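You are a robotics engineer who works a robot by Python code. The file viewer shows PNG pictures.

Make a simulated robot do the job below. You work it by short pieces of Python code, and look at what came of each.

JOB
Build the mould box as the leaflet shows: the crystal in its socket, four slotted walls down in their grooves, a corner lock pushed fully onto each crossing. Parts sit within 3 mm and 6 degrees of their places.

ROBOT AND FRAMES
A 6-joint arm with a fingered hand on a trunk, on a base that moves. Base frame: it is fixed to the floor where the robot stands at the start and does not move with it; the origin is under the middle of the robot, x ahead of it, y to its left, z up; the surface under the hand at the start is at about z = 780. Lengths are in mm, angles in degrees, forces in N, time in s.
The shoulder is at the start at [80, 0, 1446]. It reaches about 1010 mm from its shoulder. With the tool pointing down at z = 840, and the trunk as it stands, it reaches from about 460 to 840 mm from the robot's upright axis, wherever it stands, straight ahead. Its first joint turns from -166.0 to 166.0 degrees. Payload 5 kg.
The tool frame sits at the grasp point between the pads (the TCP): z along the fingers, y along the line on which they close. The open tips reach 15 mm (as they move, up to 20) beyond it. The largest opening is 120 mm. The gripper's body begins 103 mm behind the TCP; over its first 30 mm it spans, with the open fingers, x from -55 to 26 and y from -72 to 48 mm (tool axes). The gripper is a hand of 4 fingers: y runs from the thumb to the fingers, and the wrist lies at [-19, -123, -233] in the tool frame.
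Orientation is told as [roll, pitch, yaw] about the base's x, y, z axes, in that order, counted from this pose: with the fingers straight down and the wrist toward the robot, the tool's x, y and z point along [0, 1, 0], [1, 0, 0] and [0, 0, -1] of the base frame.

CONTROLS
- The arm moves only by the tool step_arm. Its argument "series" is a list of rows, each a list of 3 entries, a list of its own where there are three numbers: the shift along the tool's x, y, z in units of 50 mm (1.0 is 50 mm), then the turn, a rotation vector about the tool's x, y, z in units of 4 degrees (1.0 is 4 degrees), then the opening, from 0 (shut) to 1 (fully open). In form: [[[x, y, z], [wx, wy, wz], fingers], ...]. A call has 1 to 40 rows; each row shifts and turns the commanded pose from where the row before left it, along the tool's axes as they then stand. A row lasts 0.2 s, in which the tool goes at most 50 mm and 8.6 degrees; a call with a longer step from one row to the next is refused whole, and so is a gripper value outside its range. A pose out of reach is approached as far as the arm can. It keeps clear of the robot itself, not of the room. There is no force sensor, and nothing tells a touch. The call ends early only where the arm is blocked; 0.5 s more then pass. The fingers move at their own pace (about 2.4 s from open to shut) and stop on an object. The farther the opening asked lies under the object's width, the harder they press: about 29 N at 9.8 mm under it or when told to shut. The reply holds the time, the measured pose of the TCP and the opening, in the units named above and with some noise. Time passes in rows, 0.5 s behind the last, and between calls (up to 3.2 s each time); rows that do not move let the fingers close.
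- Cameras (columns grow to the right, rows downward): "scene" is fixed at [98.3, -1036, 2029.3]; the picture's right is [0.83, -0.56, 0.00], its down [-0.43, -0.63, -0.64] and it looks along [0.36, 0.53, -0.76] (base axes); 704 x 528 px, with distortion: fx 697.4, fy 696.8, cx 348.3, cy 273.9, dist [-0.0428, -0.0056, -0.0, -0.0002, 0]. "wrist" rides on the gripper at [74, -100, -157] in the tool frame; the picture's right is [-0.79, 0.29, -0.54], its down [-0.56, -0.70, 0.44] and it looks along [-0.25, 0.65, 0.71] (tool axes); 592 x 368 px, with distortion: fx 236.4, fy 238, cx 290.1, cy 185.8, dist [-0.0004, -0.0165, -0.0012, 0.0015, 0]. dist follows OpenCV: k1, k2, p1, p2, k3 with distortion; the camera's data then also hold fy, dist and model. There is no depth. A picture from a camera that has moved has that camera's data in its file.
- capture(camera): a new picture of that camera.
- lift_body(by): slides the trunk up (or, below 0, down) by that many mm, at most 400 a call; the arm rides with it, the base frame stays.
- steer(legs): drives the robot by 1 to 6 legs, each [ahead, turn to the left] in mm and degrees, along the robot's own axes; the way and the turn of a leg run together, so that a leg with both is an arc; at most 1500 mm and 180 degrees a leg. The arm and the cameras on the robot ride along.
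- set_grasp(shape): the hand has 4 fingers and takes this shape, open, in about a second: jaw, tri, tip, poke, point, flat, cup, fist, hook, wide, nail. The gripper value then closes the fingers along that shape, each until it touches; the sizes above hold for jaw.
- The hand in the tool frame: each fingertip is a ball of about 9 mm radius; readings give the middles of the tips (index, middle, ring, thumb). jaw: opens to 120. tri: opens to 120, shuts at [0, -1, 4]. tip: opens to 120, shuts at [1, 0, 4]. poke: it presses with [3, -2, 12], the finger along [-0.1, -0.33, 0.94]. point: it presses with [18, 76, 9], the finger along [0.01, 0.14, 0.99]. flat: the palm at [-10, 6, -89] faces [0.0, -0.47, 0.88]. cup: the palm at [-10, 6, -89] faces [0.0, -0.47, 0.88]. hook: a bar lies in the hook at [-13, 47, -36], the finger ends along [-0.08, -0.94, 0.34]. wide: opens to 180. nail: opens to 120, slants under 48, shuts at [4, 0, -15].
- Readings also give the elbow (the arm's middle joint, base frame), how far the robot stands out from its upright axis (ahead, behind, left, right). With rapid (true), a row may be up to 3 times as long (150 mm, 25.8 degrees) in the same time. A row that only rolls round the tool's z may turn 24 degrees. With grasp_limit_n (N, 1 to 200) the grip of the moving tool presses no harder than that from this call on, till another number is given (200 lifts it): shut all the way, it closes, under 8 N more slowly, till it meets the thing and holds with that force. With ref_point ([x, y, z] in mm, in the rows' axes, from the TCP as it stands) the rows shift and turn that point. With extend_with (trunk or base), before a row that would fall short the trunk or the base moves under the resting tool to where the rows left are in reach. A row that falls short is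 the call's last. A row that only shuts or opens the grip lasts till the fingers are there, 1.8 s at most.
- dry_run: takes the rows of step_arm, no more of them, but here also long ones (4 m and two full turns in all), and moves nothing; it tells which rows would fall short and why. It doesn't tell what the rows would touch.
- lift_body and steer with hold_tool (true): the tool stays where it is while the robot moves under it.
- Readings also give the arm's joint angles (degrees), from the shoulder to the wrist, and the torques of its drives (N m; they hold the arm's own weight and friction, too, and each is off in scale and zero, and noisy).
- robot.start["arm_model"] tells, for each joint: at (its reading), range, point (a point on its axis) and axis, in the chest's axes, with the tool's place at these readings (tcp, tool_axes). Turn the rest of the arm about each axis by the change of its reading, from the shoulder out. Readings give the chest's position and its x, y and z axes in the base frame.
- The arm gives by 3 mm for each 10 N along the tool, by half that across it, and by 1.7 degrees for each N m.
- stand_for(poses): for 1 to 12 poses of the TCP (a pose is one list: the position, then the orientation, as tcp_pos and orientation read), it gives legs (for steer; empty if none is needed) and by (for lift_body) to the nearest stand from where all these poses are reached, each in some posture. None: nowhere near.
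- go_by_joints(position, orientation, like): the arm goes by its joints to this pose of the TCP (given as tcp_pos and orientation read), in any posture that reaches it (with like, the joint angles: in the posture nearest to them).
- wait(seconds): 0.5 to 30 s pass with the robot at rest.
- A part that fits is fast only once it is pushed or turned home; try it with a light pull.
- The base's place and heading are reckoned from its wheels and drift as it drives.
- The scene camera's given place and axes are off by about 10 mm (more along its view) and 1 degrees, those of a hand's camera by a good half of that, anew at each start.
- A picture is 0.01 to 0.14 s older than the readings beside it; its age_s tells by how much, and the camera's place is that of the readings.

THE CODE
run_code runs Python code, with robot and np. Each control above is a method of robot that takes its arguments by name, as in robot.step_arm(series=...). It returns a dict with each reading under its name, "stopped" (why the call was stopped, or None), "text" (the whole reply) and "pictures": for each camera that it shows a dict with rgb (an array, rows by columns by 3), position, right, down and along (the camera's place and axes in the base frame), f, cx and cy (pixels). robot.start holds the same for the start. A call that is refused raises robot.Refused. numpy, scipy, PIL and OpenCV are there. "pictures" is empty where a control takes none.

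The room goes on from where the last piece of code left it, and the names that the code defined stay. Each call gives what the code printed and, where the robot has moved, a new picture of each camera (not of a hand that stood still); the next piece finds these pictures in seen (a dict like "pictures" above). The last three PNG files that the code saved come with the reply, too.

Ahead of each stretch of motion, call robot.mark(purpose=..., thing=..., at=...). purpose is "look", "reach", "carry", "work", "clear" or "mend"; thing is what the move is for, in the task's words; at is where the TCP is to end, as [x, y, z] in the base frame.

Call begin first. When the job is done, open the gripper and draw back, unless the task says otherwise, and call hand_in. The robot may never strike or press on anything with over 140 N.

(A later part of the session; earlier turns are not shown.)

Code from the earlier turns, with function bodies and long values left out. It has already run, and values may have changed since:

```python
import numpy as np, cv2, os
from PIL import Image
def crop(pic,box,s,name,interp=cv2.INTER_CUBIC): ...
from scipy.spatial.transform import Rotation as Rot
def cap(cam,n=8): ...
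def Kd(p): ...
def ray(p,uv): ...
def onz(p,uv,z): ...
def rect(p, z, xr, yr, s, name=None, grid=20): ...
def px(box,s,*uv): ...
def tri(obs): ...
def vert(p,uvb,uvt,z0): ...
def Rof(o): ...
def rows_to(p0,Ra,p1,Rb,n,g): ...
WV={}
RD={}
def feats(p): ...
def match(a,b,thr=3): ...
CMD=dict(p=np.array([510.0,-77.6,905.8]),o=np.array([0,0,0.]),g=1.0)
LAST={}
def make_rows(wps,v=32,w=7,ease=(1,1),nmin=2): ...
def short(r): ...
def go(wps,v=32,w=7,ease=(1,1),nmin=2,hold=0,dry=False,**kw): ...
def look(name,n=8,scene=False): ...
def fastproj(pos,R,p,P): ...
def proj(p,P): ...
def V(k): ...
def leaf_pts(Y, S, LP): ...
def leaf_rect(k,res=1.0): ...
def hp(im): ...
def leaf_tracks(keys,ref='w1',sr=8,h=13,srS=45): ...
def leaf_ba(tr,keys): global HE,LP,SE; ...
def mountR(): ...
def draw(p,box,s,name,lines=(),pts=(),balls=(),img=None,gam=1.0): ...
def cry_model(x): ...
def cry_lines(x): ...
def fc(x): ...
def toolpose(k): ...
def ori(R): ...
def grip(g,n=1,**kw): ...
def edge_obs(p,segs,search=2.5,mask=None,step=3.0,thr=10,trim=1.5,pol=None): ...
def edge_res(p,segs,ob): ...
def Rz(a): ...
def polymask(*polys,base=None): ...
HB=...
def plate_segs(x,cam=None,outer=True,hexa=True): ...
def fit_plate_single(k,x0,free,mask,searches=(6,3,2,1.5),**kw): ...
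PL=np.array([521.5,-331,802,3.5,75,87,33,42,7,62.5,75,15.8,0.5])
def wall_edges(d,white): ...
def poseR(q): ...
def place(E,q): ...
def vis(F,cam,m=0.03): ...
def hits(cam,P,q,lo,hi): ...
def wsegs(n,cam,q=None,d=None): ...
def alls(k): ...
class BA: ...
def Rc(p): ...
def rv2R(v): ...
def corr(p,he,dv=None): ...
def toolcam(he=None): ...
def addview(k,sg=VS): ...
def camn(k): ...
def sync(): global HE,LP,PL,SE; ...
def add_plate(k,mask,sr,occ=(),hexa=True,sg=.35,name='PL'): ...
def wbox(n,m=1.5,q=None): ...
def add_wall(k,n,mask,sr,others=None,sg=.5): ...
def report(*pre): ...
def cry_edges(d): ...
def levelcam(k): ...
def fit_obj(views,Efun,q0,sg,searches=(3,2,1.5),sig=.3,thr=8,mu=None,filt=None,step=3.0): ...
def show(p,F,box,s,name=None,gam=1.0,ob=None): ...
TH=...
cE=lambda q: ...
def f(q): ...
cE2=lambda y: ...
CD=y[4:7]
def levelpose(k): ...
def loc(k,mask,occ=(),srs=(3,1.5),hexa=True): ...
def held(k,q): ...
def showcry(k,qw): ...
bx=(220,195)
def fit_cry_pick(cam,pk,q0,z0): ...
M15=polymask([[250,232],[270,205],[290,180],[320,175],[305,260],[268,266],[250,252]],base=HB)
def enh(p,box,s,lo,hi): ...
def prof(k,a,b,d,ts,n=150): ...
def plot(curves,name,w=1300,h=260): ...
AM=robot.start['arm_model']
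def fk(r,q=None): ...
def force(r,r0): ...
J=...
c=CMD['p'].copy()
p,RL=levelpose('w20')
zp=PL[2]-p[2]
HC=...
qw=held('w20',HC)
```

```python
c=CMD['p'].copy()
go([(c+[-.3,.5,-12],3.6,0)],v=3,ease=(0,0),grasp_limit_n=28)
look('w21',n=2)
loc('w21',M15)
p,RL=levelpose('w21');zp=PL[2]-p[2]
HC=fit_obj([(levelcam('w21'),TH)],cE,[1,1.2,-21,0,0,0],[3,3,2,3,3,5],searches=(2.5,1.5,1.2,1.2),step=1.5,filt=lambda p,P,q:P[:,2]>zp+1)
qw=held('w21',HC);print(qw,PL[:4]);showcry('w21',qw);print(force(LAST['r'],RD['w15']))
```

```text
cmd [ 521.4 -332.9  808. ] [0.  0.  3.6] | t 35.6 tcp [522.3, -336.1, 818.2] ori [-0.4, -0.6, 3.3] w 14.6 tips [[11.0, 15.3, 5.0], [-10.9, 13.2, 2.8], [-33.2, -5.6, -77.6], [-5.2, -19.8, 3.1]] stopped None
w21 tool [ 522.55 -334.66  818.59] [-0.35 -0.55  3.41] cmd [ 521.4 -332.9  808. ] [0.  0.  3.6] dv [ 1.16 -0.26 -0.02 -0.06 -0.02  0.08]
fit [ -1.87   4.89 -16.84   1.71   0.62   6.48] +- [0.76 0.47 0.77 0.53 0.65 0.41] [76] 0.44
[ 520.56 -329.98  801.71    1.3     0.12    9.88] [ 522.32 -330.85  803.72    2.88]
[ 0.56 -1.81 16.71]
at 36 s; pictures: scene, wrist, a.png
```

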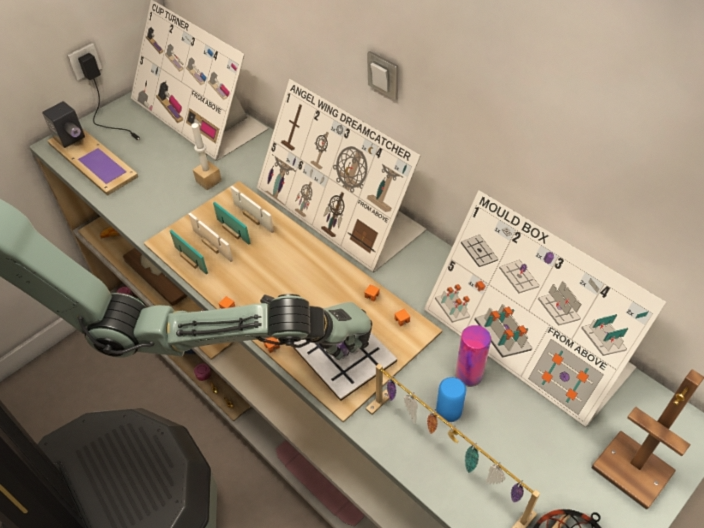

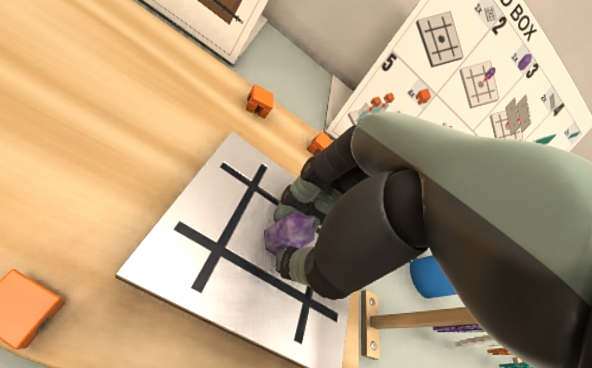

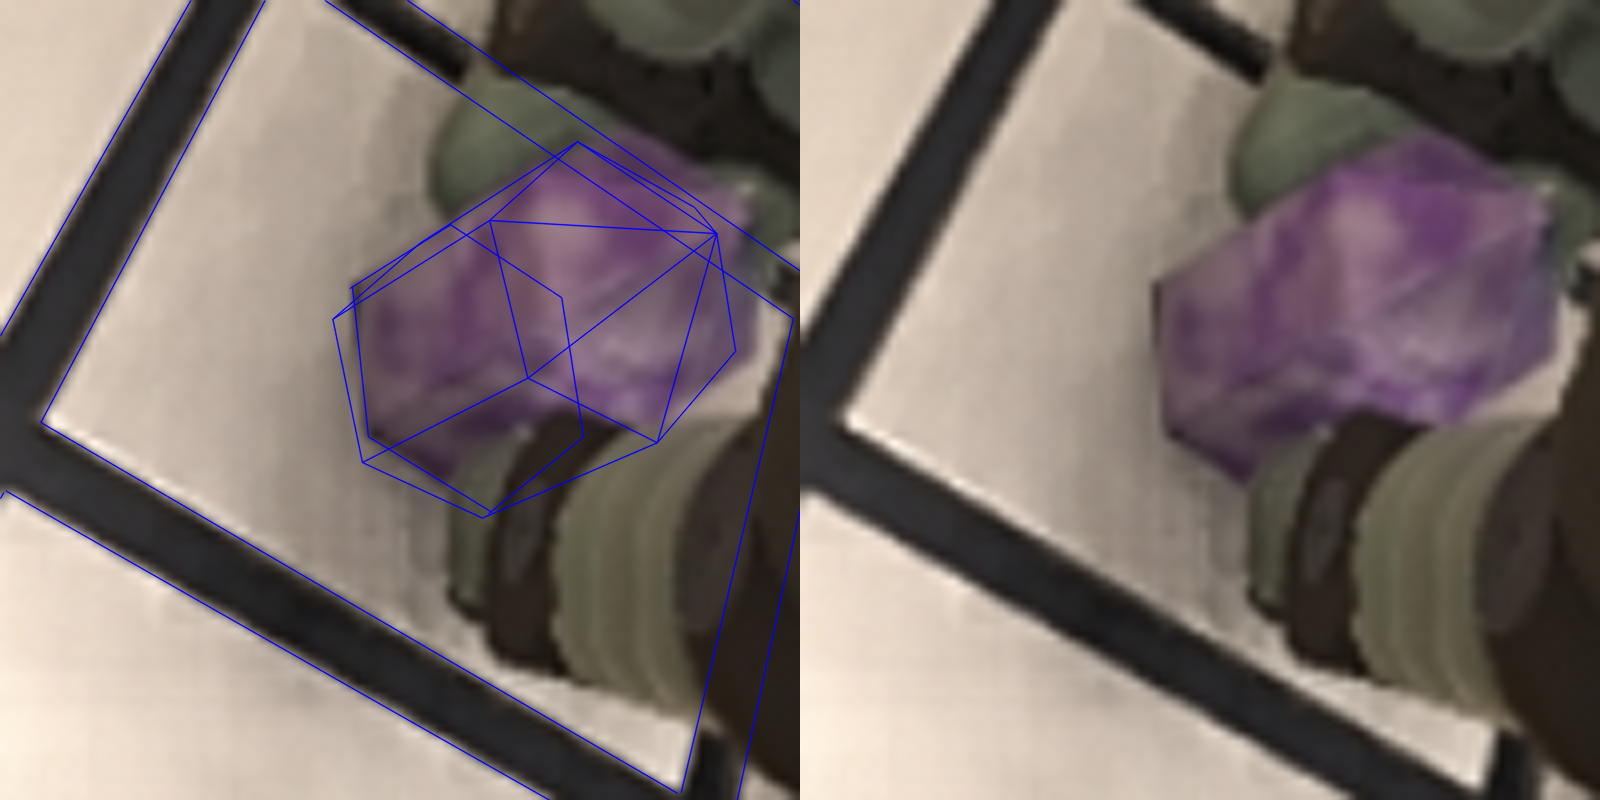

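```python
pk=[('s',px(bx,8,535,175,618,128,757,350,655,420)),('a',px(bx,8,748,207))]
q=fit_cry_pick(V('w21'),pk,[522.3,-330.9,803,0,0,3],803)
TH21=polymask([[275,256],[280,246],[293,244],[312,243],[330,215],[340,300],[278,288]])
for sgz,sgxy in[(3,.4),(3,3)]:
    qq=fit_obj([(V('w21'),TH21)],cE,q,[sgxy,sgxy,sgz,3,3,5],searches=(1.5,1.2,1.2),step=1.5,mu=[PL[0],PL[1],802,0,0,3],filt=lambda p,P,q:P[:,2]>PL[2]+1.5)
showcry('w21',qq)
```

```text
[ 523.12 -330.99  802.12    2.51    2.53   -0.81] 6.060941000158221
fit [ 522.42 -330.33  804.55    2.41    1.56   -1.16] +- [0.31 0.19 0.35 0.29 0.47 0.38] [104] 0.23
fit [ 519.13 -328.54  806.56    3.7     4.55   -0.44] +- [0.23 0.15 0.37 0.22 0.27 0.36] [120] 0.22
at 36 s; pictures: a.png
```

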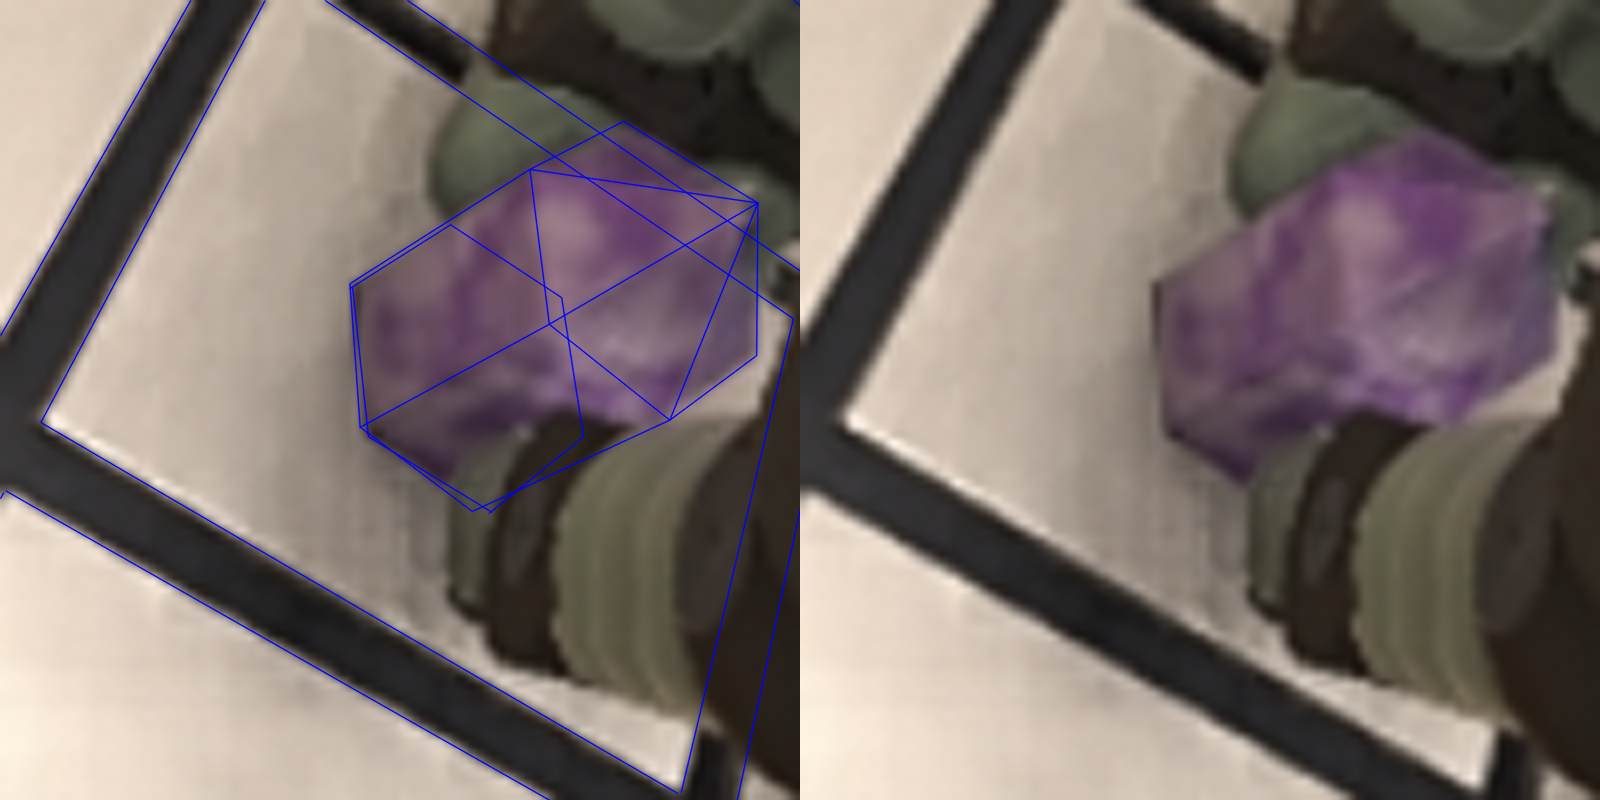

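```python
robot.mark(purpose='clear',thing='crystal',at=[522,-333,862])
c=CMD['p'].copy()
go([(c+[.5,-.3,10],3.4,0)],v=5,ease=(0,0),grasp_limit_n=8)
grip(0.40)
go([(c+[.5,-.3,55],3.4,0.40)],v=20)
look('w22',n=10,scene=True)
M22=polymask([[240,235],[275,220],[295,235],[285,275],[245,275]],[[268,258],[283,195],[300,172],[320,172],[320,300],[262,300]],base=HB)
loc('w22',M22)
F=cE(np.r_[PL[:3],0,0,PL[3]]);v=V('w22');vs=V('S:w22')
a=draw(v,(230,215,300,285),11,None,F[vis(F,v['position'])][:,:2]);b=draw(vs,(325,328,360,363),22,None,F[vis(F,vs['position'])][:,:2])
Image.fromarray(np.vstack([np.hstack([a,b]),np.hstack([draw(v,(230,215,300,285),11,None),draw(vs,(325,328,360,363),22,None)])])).save('a.png')
```

```text
cmd [ 521.9 -333.2  818. ] [0.  0.  3.4] | t 36.7 tcp [521.2, -332.9, 820.4] ori [-0.3, -0.1, 3.3] w 14.7 tips [[11.7, 17.1, 5.3], [-11.3, 13.2, 2.6], [-32.9, -4.9, -78.5], [-3.7, -20.0, 3.2]] stopped None
t 38.6 tcp [522.5, -331.7, 818.6] ori [-0.3, 0.0, 3.5] w 46.8 tips [[11.8, 33.5, 5.3], [-12.2, 33.0, 4.3], [-32.8, -7.5, -64.9], [0.3, -32.8, 4.0]] stopped None
cmd [ 521.9 -333.2  863. ] [0.  0.  3.4] | t 39.8 tcp [521.2, -331.4, 862.7] ori [-0.3, 0.0, 3.5] w 47.7 tips [[11.1, 32.5, 5.2], [-12.2, 33.0, 4.3], [-32.8, -7.5, -64.9], [-0.3, -34.7, 3.8]] stopped None
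w22 tool [ 521.68 -331.39  862.74] [-0.27 -0.06  3.49] cmd [ 521.9 -333.2  863. ] [0.  0.  3.4] dv [-0.18 -0.17  0.48 -0.04 -0.06  0.02]
at 40 s; pictures: scene, wrist, a.png
```

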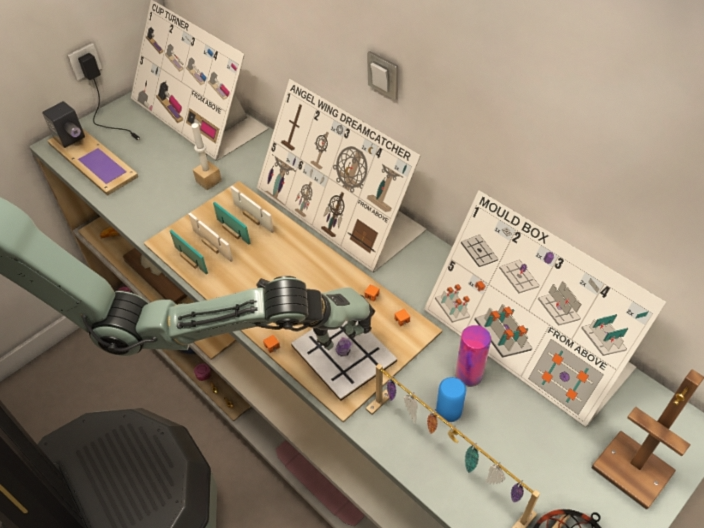

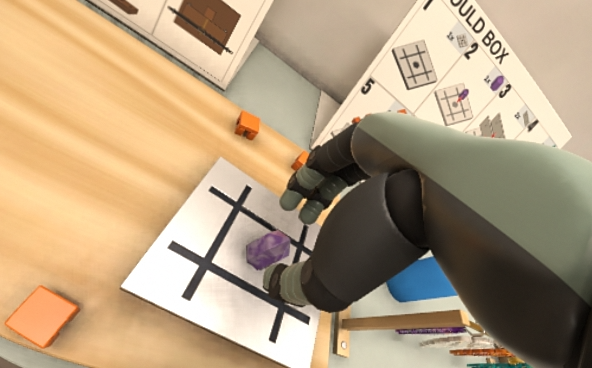

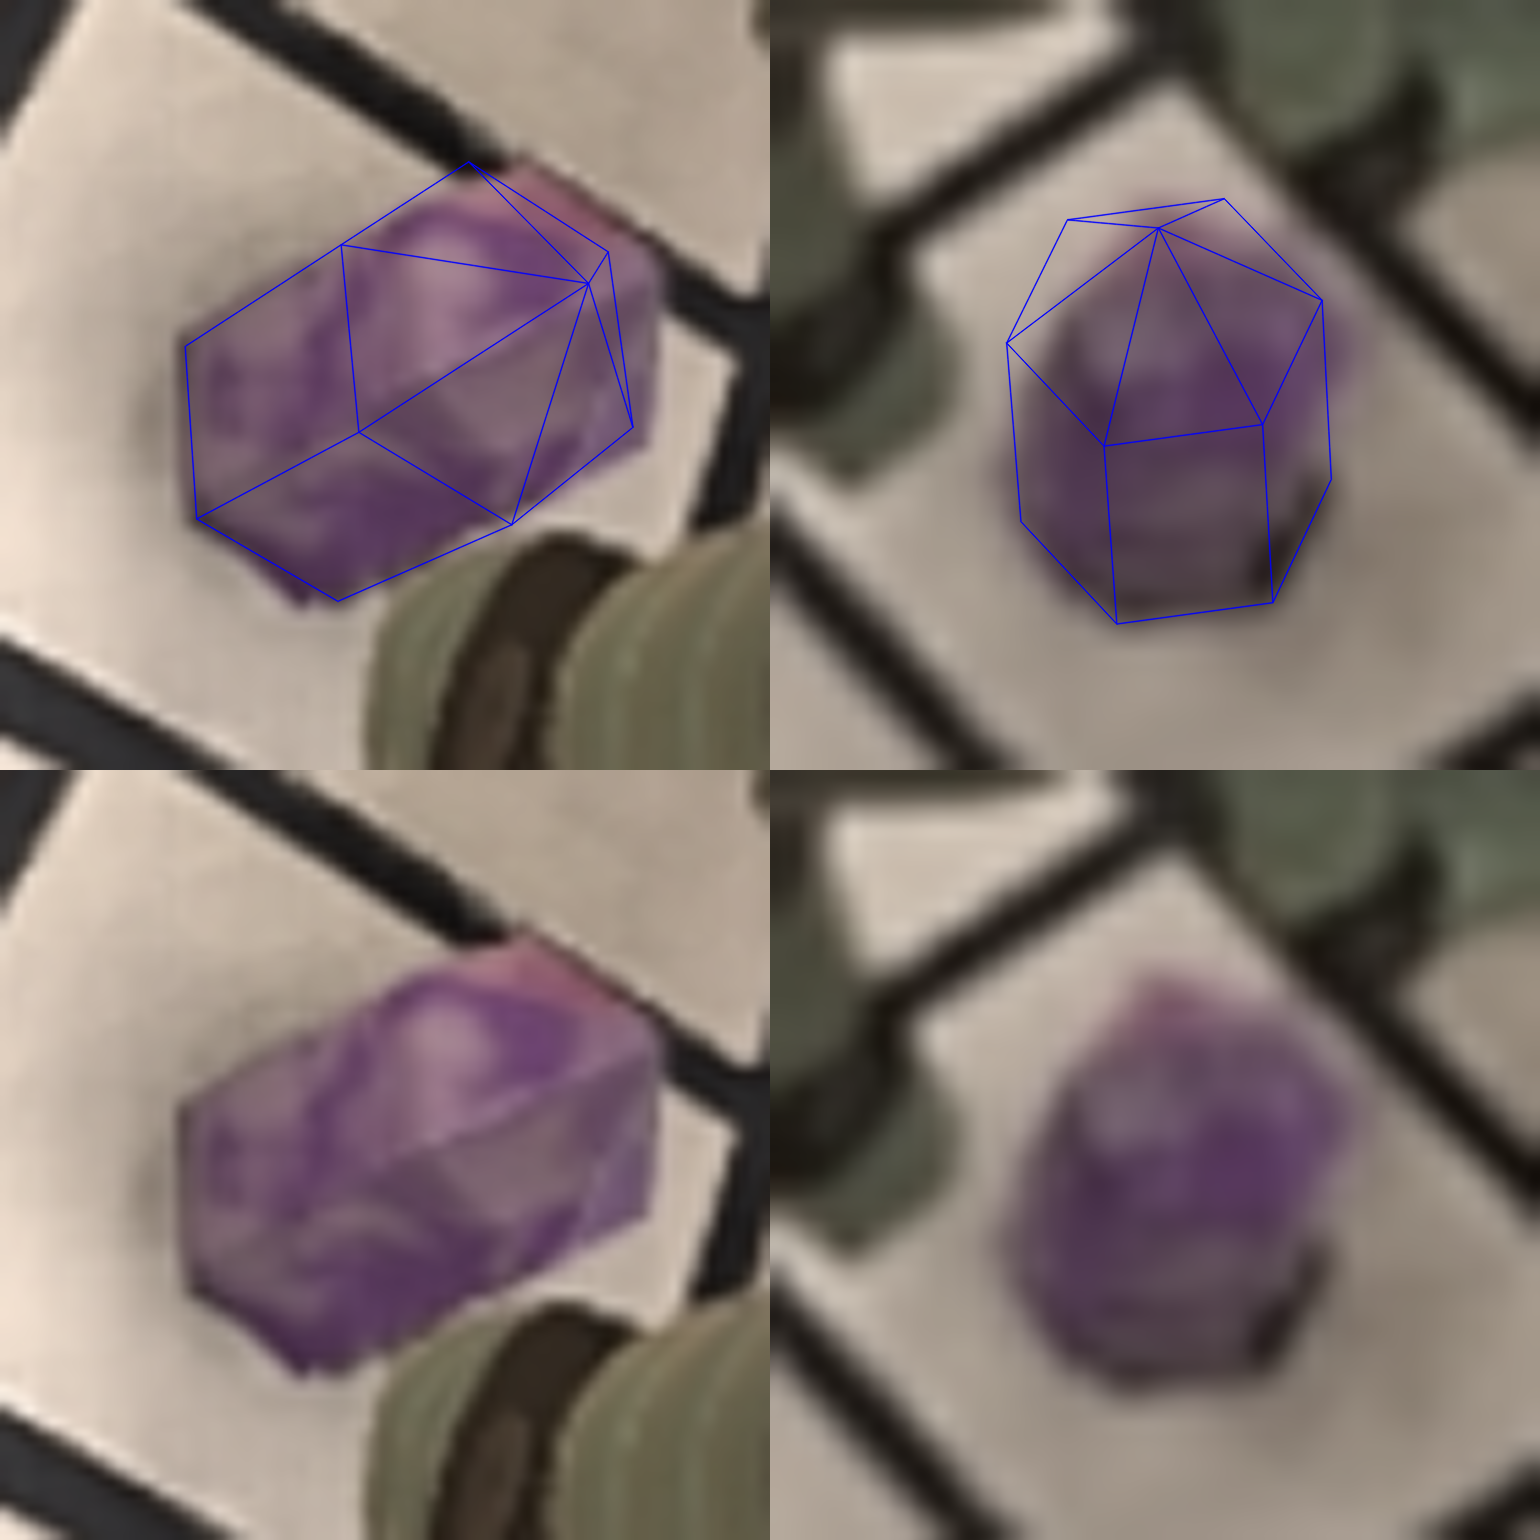

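```python
b22=(230,215)
pk=[('s',px(b22,11,425,205,523,157,645,447,420,378)),('a',px(b22,11,660,265)),('b',px(b22,11,303,607))]
q=fit_cry_pick(V('w22'),pk,[521,-330,802,5,8,-5],802)
TH22=polymask([[262,272],[266,265],[280,261],[312,260],[340,300],[262,300]])
qq=fit_obj([(V('w22'),TH22),(V('S:w22'),None)],cE,q,[3,3,3,5,5,5],searches=(1.5,1.2,1.2),step=1.5,filt=lambda p,P,q:P[:,2]>PL[2]+.5)
F=cE(qq);hexs=plate_segs(PL,outer=False)[-6:]
a=draw(v,(230,215,300,285),11,None,list(F[vis(F,v['position'])][:,:2])+list(hexs));b=draw(vs,(325,328,360,363),22,None,list(F[vis(F,vs['position'])][:,:2])+list(hexs))
Image.fromarray(np.hstack([a,b])).save('a.png')
m=cry_model([0,0,0,0,*CD]);B=(m['b']@poseR(qq).T+qq[:3]-PL[:3])@Rz(PL[3]);print(B, np.hypot(B[:,0],B[:,1]),np.degrees(np.arctan2(B[:,1],B[:,0])))
```

```text
[ 521.36 -329.94  802.21    8.51   11.51   -5.49] 2.9354706026496222
fit [ 519.39 -328.41  804.41    9.97   12.56   -2.82] +- [0.15 0.13 0.22 0.26 0.28 0.44] [124, 40] 0.29
[[ 10.87   8.67  -0.82]
 [ -0.79  17.29   3.29]
 [-14.49  11.2    4.86]
 [-16.52  -3.52   2.31]
 [ -4.87 -12.14  -1.8 ]
 [  8.83  -6.05  -3.37]] [13.9  17.31 18.31 16.89 13.08 10.7 ] [  38.58   92.61  142.29 -167.99 -111.85  -34.4 ]
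at 40 s; pictures: a.png
```

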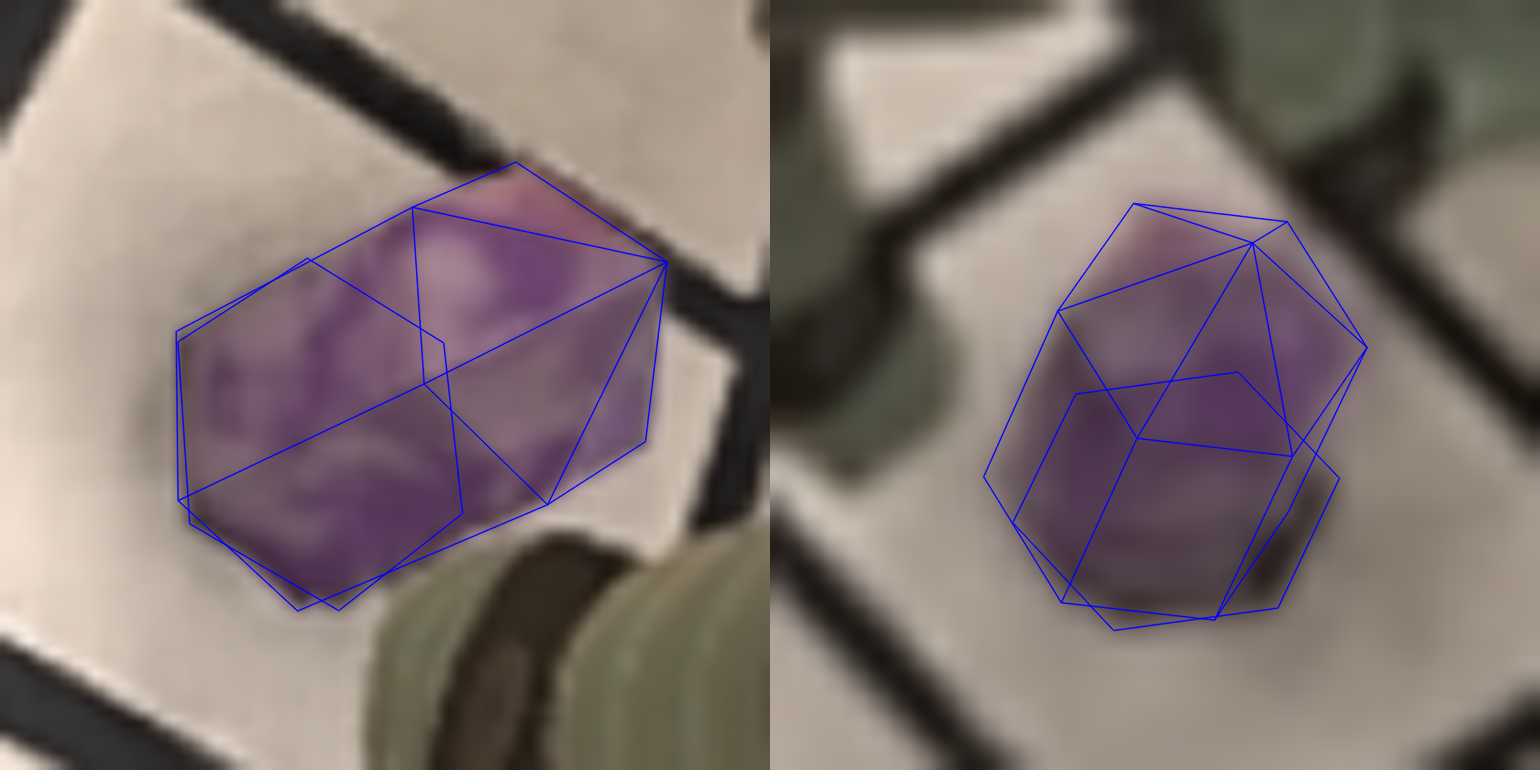

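```python
robot.mark(purpose='mend',thing='crystal',at=[524,-333,826])
go([((524.5,-333.6,826.5),3.0,0.40)],v=16)
grip(0.0,grasp_limit_n=8)
look('w23',n=6,scene=True)
loc('w23',M15)
qq0=np.array([520.5,-329.3,803.3,7,9,-1])
q=fit_obj([(V('w23'),TH)],cE,qq0,[3,3,.7,8,8,6],searches=(3,2,1.5,1.2,1.2),step=1.5,filt=lambda p,P,q:P[:,2]>PL[2]+.5)
showcry('w23',q);print(force(LAST['r'],RD['w15']))
```

```text
cmd [ 524.5 -333.6  826.5] [0. 0. 3.] | t 40.8 tcp [523.8, -331.6, 828.0] ori [-0.2, 0.0, 3.0] w 47.7 tips [[11.1, 32.5, 5.2], [-12.2, 33.0, 4.3], [-32.8, -7.5, -64.9], [-0.3, -34.7, 3.8]] stopped None
t 42.7 tcp [523.7, -331.8, 828.4] ori [-0.3, 0.0, 3.0] w 21.3 tips [[10.8, 18.5, 4.9], [-11.2, 18.9, 3.8], [-33.4, -7.9, -70.4], [0.3, -21.0, 3.2]] stopped None
w23 tool [ 524.2  -333.76  828.35] [-0.15  0.03  2.96] cmd [ 524.5 -333.6  826.5] [0. 0. 3.] dv [ 0.34 -0.01 -0.59 -0.01 -0.03  0.04]
fit [ 518.46 -327.66  806.09    9.06   13.94   -4.57] +- [0.25 0.14 0.39 0.3  0.36 0.45] [127] 0.3
[-0.31  0.21  1.6 ]
at 43 s; pictures: scene, wrist, a.png
```

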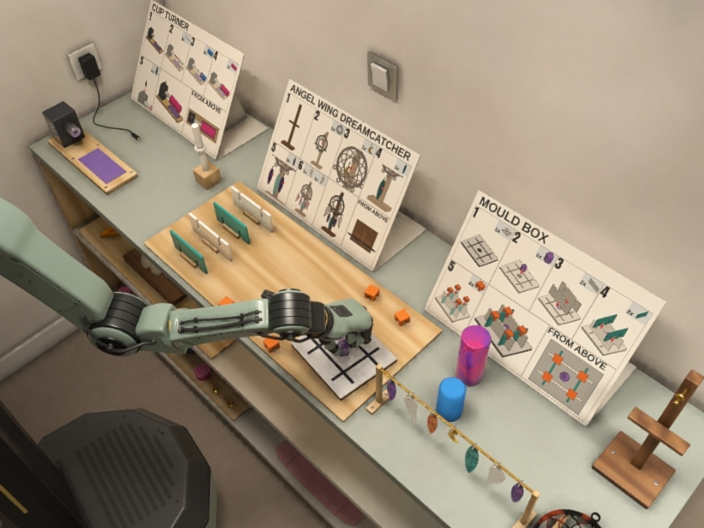

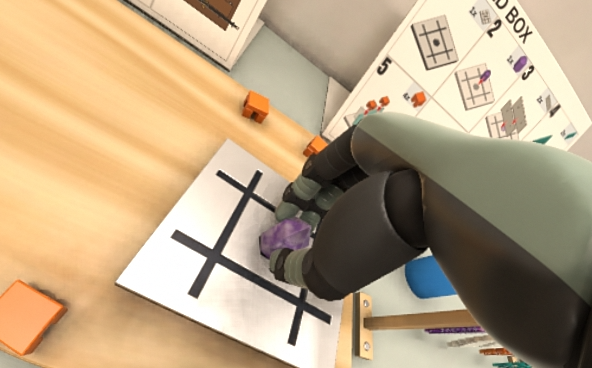

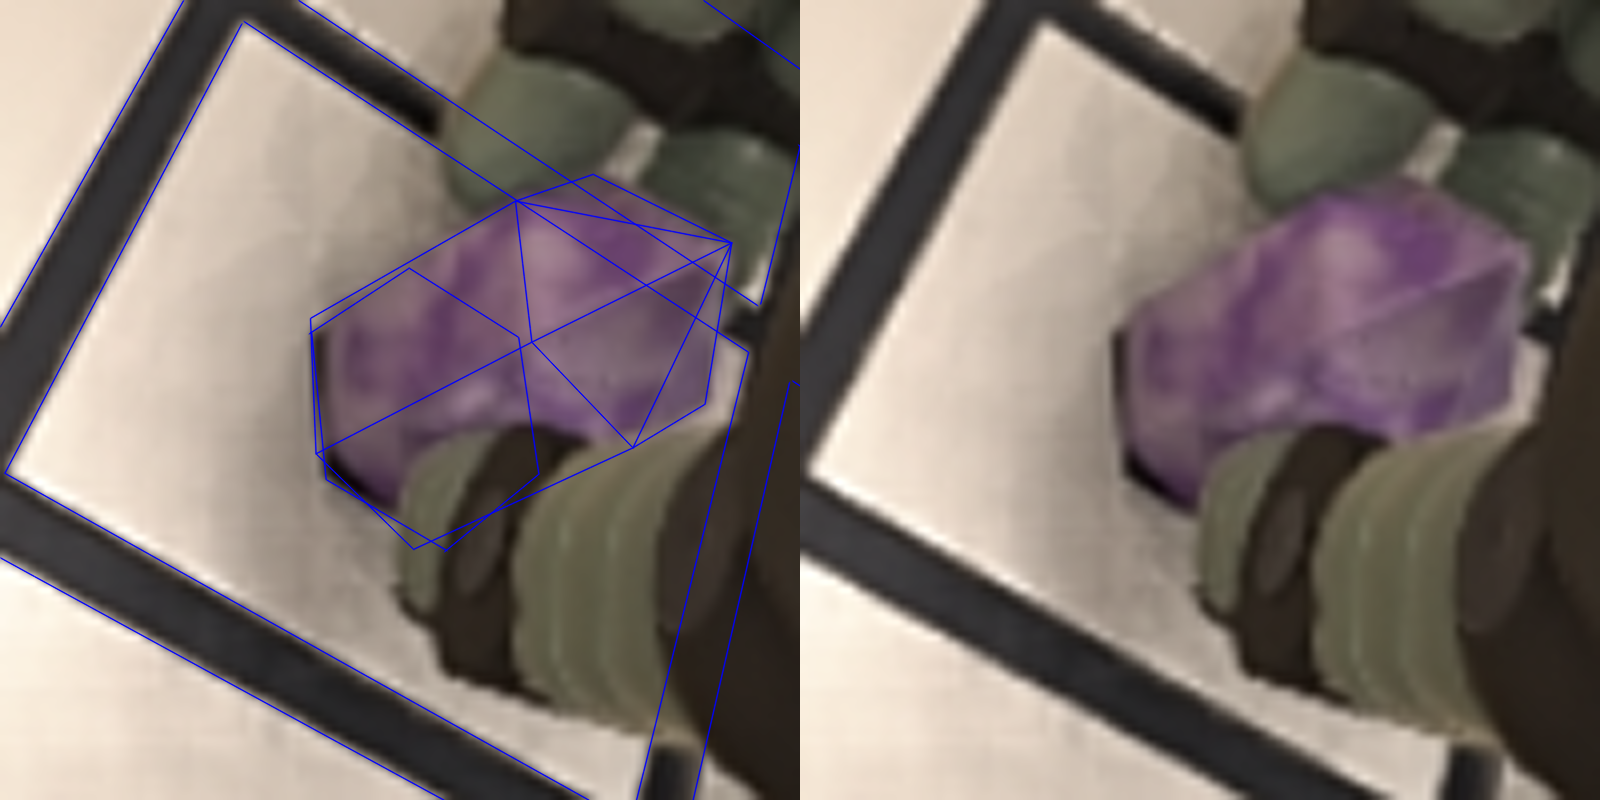

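```python
crop(WV['w23'],(252,210,318,265),20,'b.png')
pk=[('s',px(bx,8,535,197,598,178,708,400)),('a',px(bx,8,727,250)),('b',px(bx,8,330,325,338,457))]
q=fit_cry_pick(V('w23'),pk,[521,-330,803,7,9,-3],803)
def cE3(q):
    E=cry_edges(CD);return place(E[np.arange(len(E))%4!=0],q)
q=fit_obj([(V('w23'),TH)],cE3,q,[3,3,.4,8,8,6],searches=(1.2,1,1),step=1.5,mu=np.r_[q[:2],803.3,q[3:]])
showcry('w23',q)
B=(m['b']@poseR(q).T+q[:3]-PL[:3])@Rz(PL[3]);print(B, np.hypot(B[:,0],B[:,1]),np.degrees(np.arctan2(B[:,1],B[:,0])))
```

```text
[ 522.29 -331.43  800.61    8.45   15.11   -4.76] 10.04676207108225
fit [ 522.67 -329.87  803.75    7.43    9.52   -4.47] +- [0.46 0.28 0.34 0.37 0.6  0.48] [107] 0.23
[[ 14.26   6.69  -1.13]
 [  2.61  15.72   1.99]
 [-11.27   9.97   3.18]
 [-13.5   -4.81   1.26]
 [ -1.85 -13.84  -1.86]
 [ 12.03  -8.09  -3.06]] [15.75 15.94 15.05 14.33 13.96 14.5 ] [  25.12   80.59  138.5  -160.4   -97.61  -33.93]
at 43 s; pictures: b.png, a.png
```

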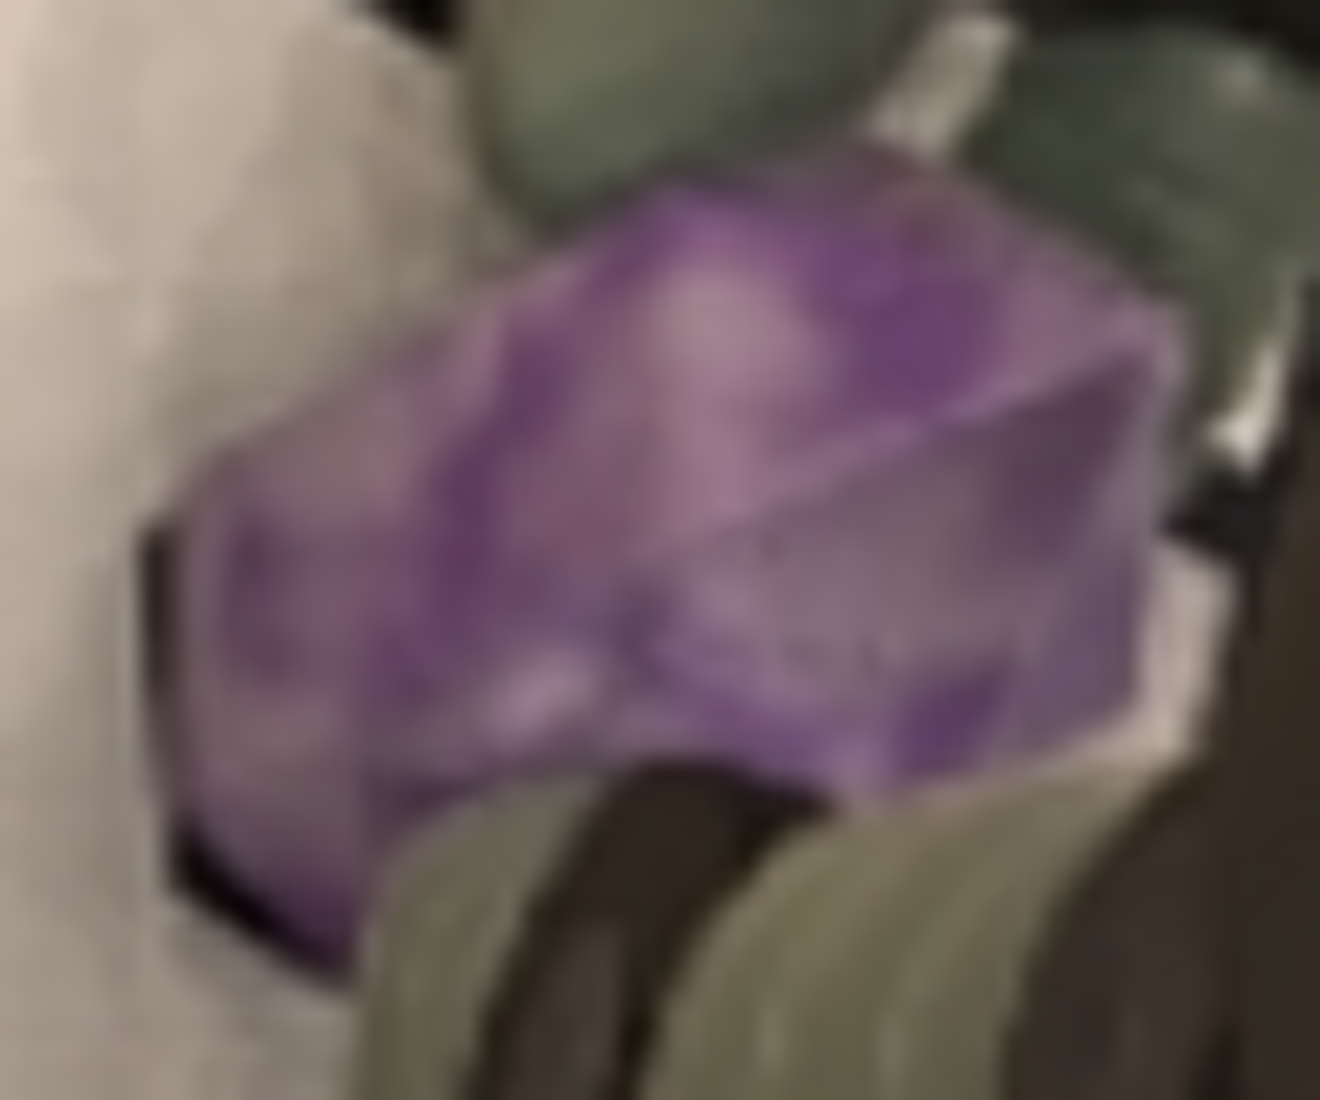

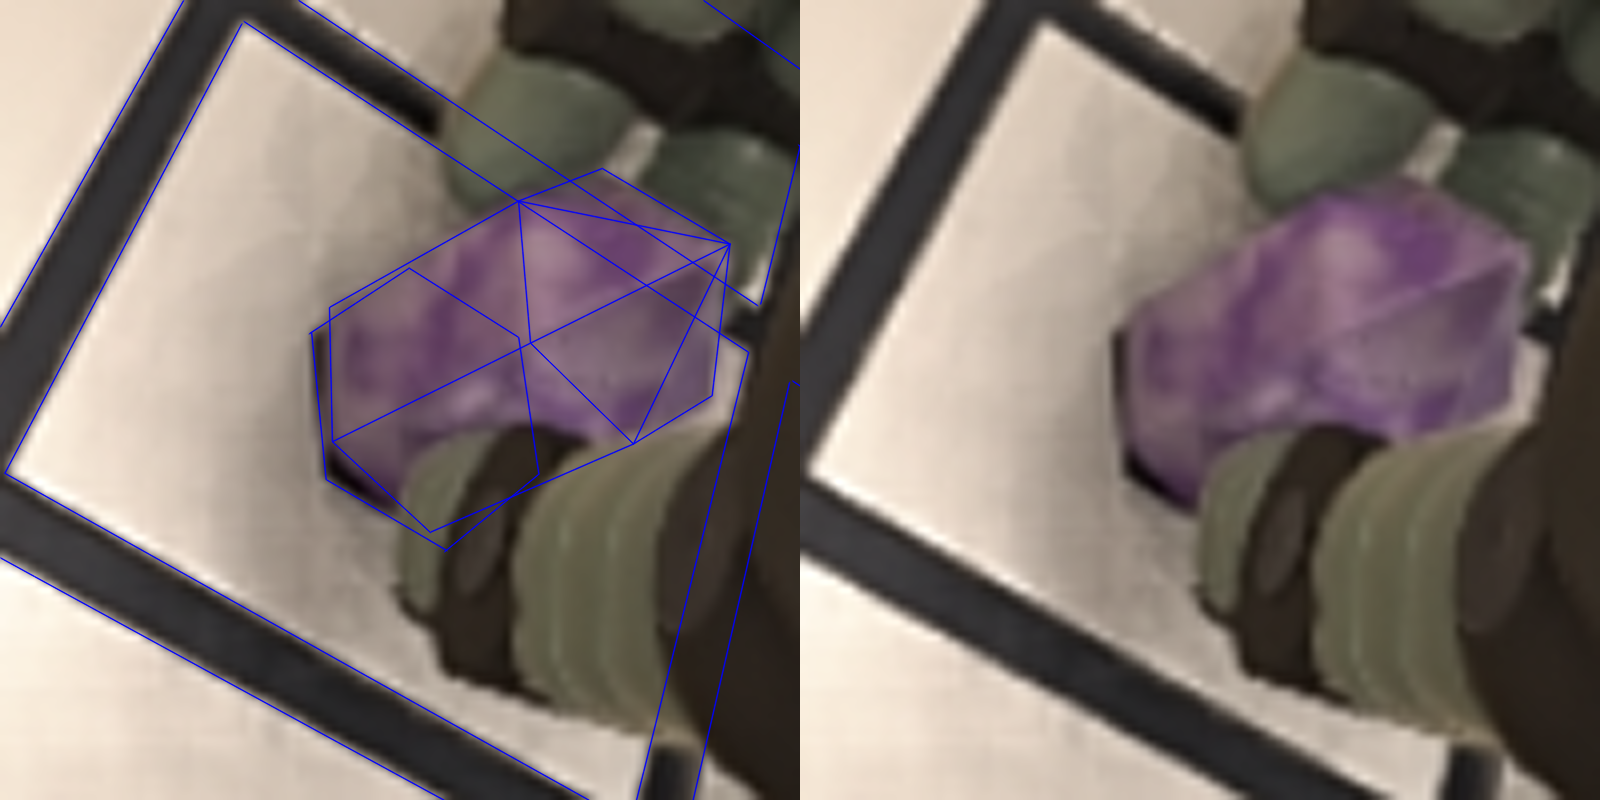

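```python
def tool_for(qd,qh):
    RL=poseR(qd)@poseR(qh).T
    return np.array(qd[:3])-RL@qh[:3],Rot.from_matrix(RL).as_euler('xyz',degrees=True)
def inhand(k,qw):
    p,RL=levelpose(k);return np.r_[RL.T@(qw[:3]-p),Rot.from_matrix(RL.T@poseR(qw)).as_euler('xyz',degrees=True)]
qn=np.array([522.5,-330.2,803.3,7.7,10.3,-4.5]);qh=inhand('w23',qn);print(qh)
def twist(q,a):
    return np.r_[q[:3],Rot.from_matrix(poseR(q)@Rz(a)).as_euler('xyz',degrees=True)]
seq=[np.array([522.6,-331.5,802.6,7.0,10.6,2.0]),np.array([522.8,-331.7,800.6,3.5,5.3,2.9]),np.array([522.7,-331.4,798.3,0,0,2.9]),np.array([522.4,-331.0,794.5,0,0,2.9])]
wps=[]
for qd in seq:
    p,o=tool_for(qd,qh);wps.append((p+[.3,.15,-1.],o,0));print(p,o)
robot.mark(purpose='mend',thing='crystal',at=wps[-1][0].tolist())
go(wps,v=2.5,w=2.5,ease=(0,0),hold=1)
look('w24',n=6,scene=True)
loc('w24',M15)
qw=held('w24',qh);print(qw)
q=fit_obj([(V('w24'),TH)],cE3,qw,[1,1,3,4,4,4],searches=(2,1.5,1.2,1),step=1.5,mu=np.r_[PL[:2],800,0,0,2.9],filt=lambda p,P,q:P[:,2]>PL[2]+1.5)
showcry('w24',q);print(force(LAST['r'],RD['w15']))
```

```text
[ -1.5    3.7  -25.04   7.85  10.29  -7.44]
[ 524.81 -334.53  827.68] [-0.79  0.42  9.59]
[ 522.67 -333.28  825.91] [-4.95 -4.36 11.11]
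[ 520.16 -331.56  823.53] [-9.23 -9.08 11.78]
[ 519.86 -331.16  819.73] [-9.23 -9.08 11.78]
cmd [ 520.16 -331.01  818.73] [-9.23 -9.08 11.78] | t 45.3 tcp [518.3, -331.3, 823.4] ori [-9.3, -9.2, 11.7] w 20.2 tips [[12.5, 19.1, 5.5], [-12.2, 17.3, 3.3], [-32.4, -4.7, -77.5], [-2.0, -18.6, 3.0]] stopped None
w24 tool [ 520.31 -332.45  822.9 ] [-9.28 -9.15 11.77] cmd [ 520.16 -331.01  818.73] [-9.23 -9.08 11.78] dv [ 0.01 -0.28 -0.23  0.03 -0.02 -0.1 ]
[ 522.89 -332.3   797.68   -0.04   -0.08    2.88]
fit [ 521.49 -333.06  795.56   -0.08    3.59    2.93] +- [0.8  0.4  0.58 0.56 0.82 0.62] [48] 0.31
[ 6.62 -2.64  6.93]
at 45 s; pictures: scene, wrist, a.png
```

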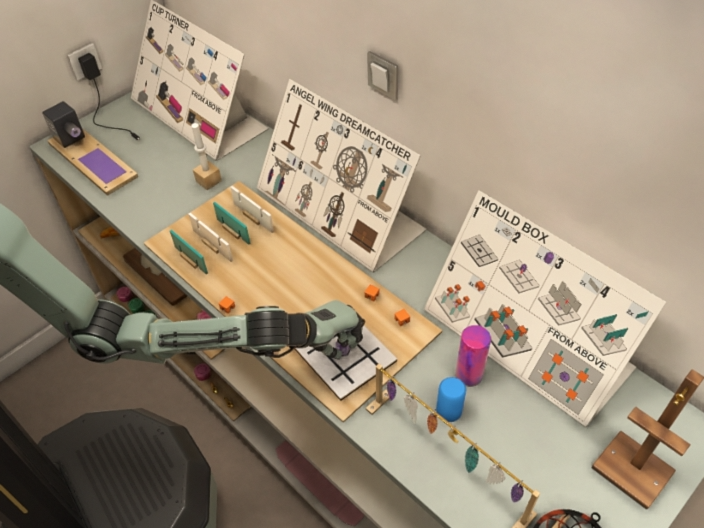

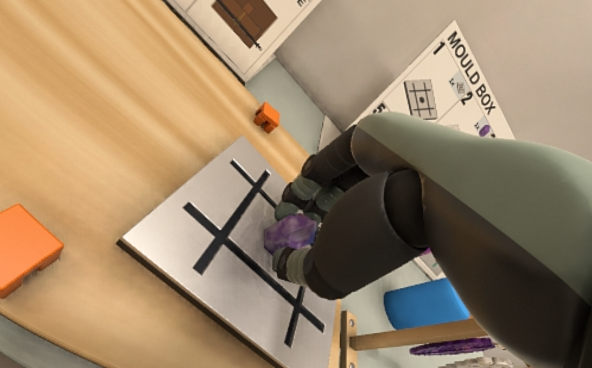

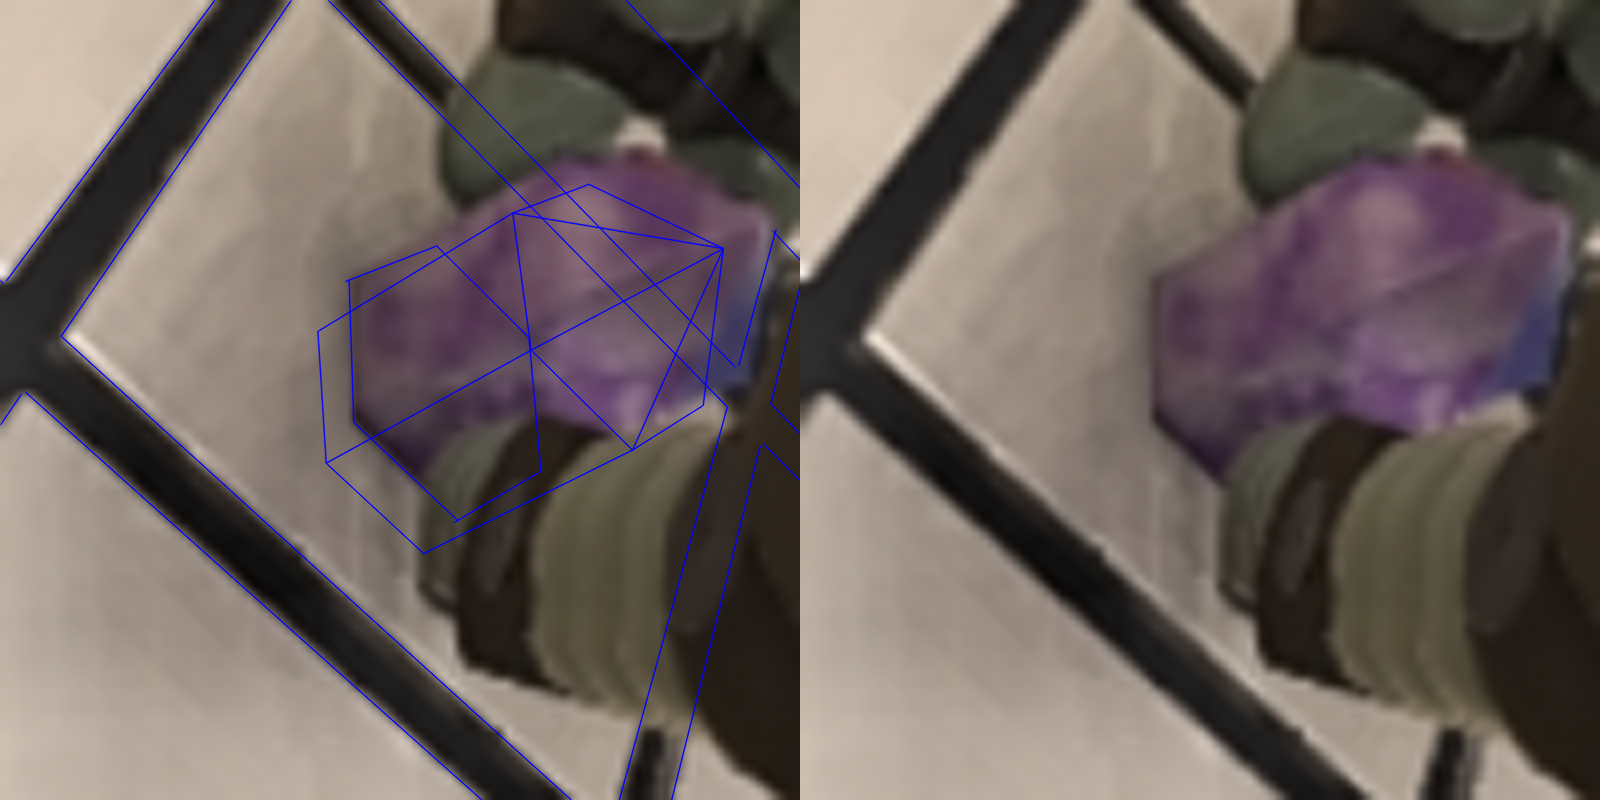

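```python
crop(WV['w24'],(252,205,322,262),20,'b.png')
pk=[('s',px(bx,8,563,160,645,145,745,385)),('a',px(bx,8,768,215))]
q=fit_cry_pick(V('w24'),pk,[522.4,-331,802,0,0,3],802)
for zz in (799.5,801.5,803.5):
    q=fit_obj([(V('w24'),TH21)],cE3,np.r_[q[:2],zz,q[3:]],[3,3,.05,8,8,6],searches=(1.5,1.2,1),step=1.5,mu=np.r_[q[:2],zz,0,0,3],filt=lambda p,P,q:P[:,2]>PL[2]+1.5)
showcry('w24',q)
vs=V('S:w24');F=cE(q);Image.fromarray(np.hstack([draw(vs,(325,328,360,363),22,None,list(F[vis(F,vs['position'])][:,:2])+list(hexs)),draw(vs,(325,328,360,363),22,None)])).save('c.png')
```

```text
[ 523.7  -331.34  802.96    0.22   -0.13   -3.97] 1.147005978523329
fit [ 523.36 -330.52  799.5     0.75   -0.99   -2.09] +- [0.68 0.33 0.05 0.44 0.96 0.75] [57] 0.25
fit [ 527.23 -331.88  801.5    -0.69   -5.73   -1.16] +- [0.92 0.42 0.05 0.53 1.21 0.66] [51] 0.22
fit [ 525.2  -331.21  803.51    0.48   -2.92   -1.28] +- [0.55 0.25 0.05 0.33 0.78 0.49] [86] 0.22
at 45 s; pictures: b.png, a.png, c.png
```

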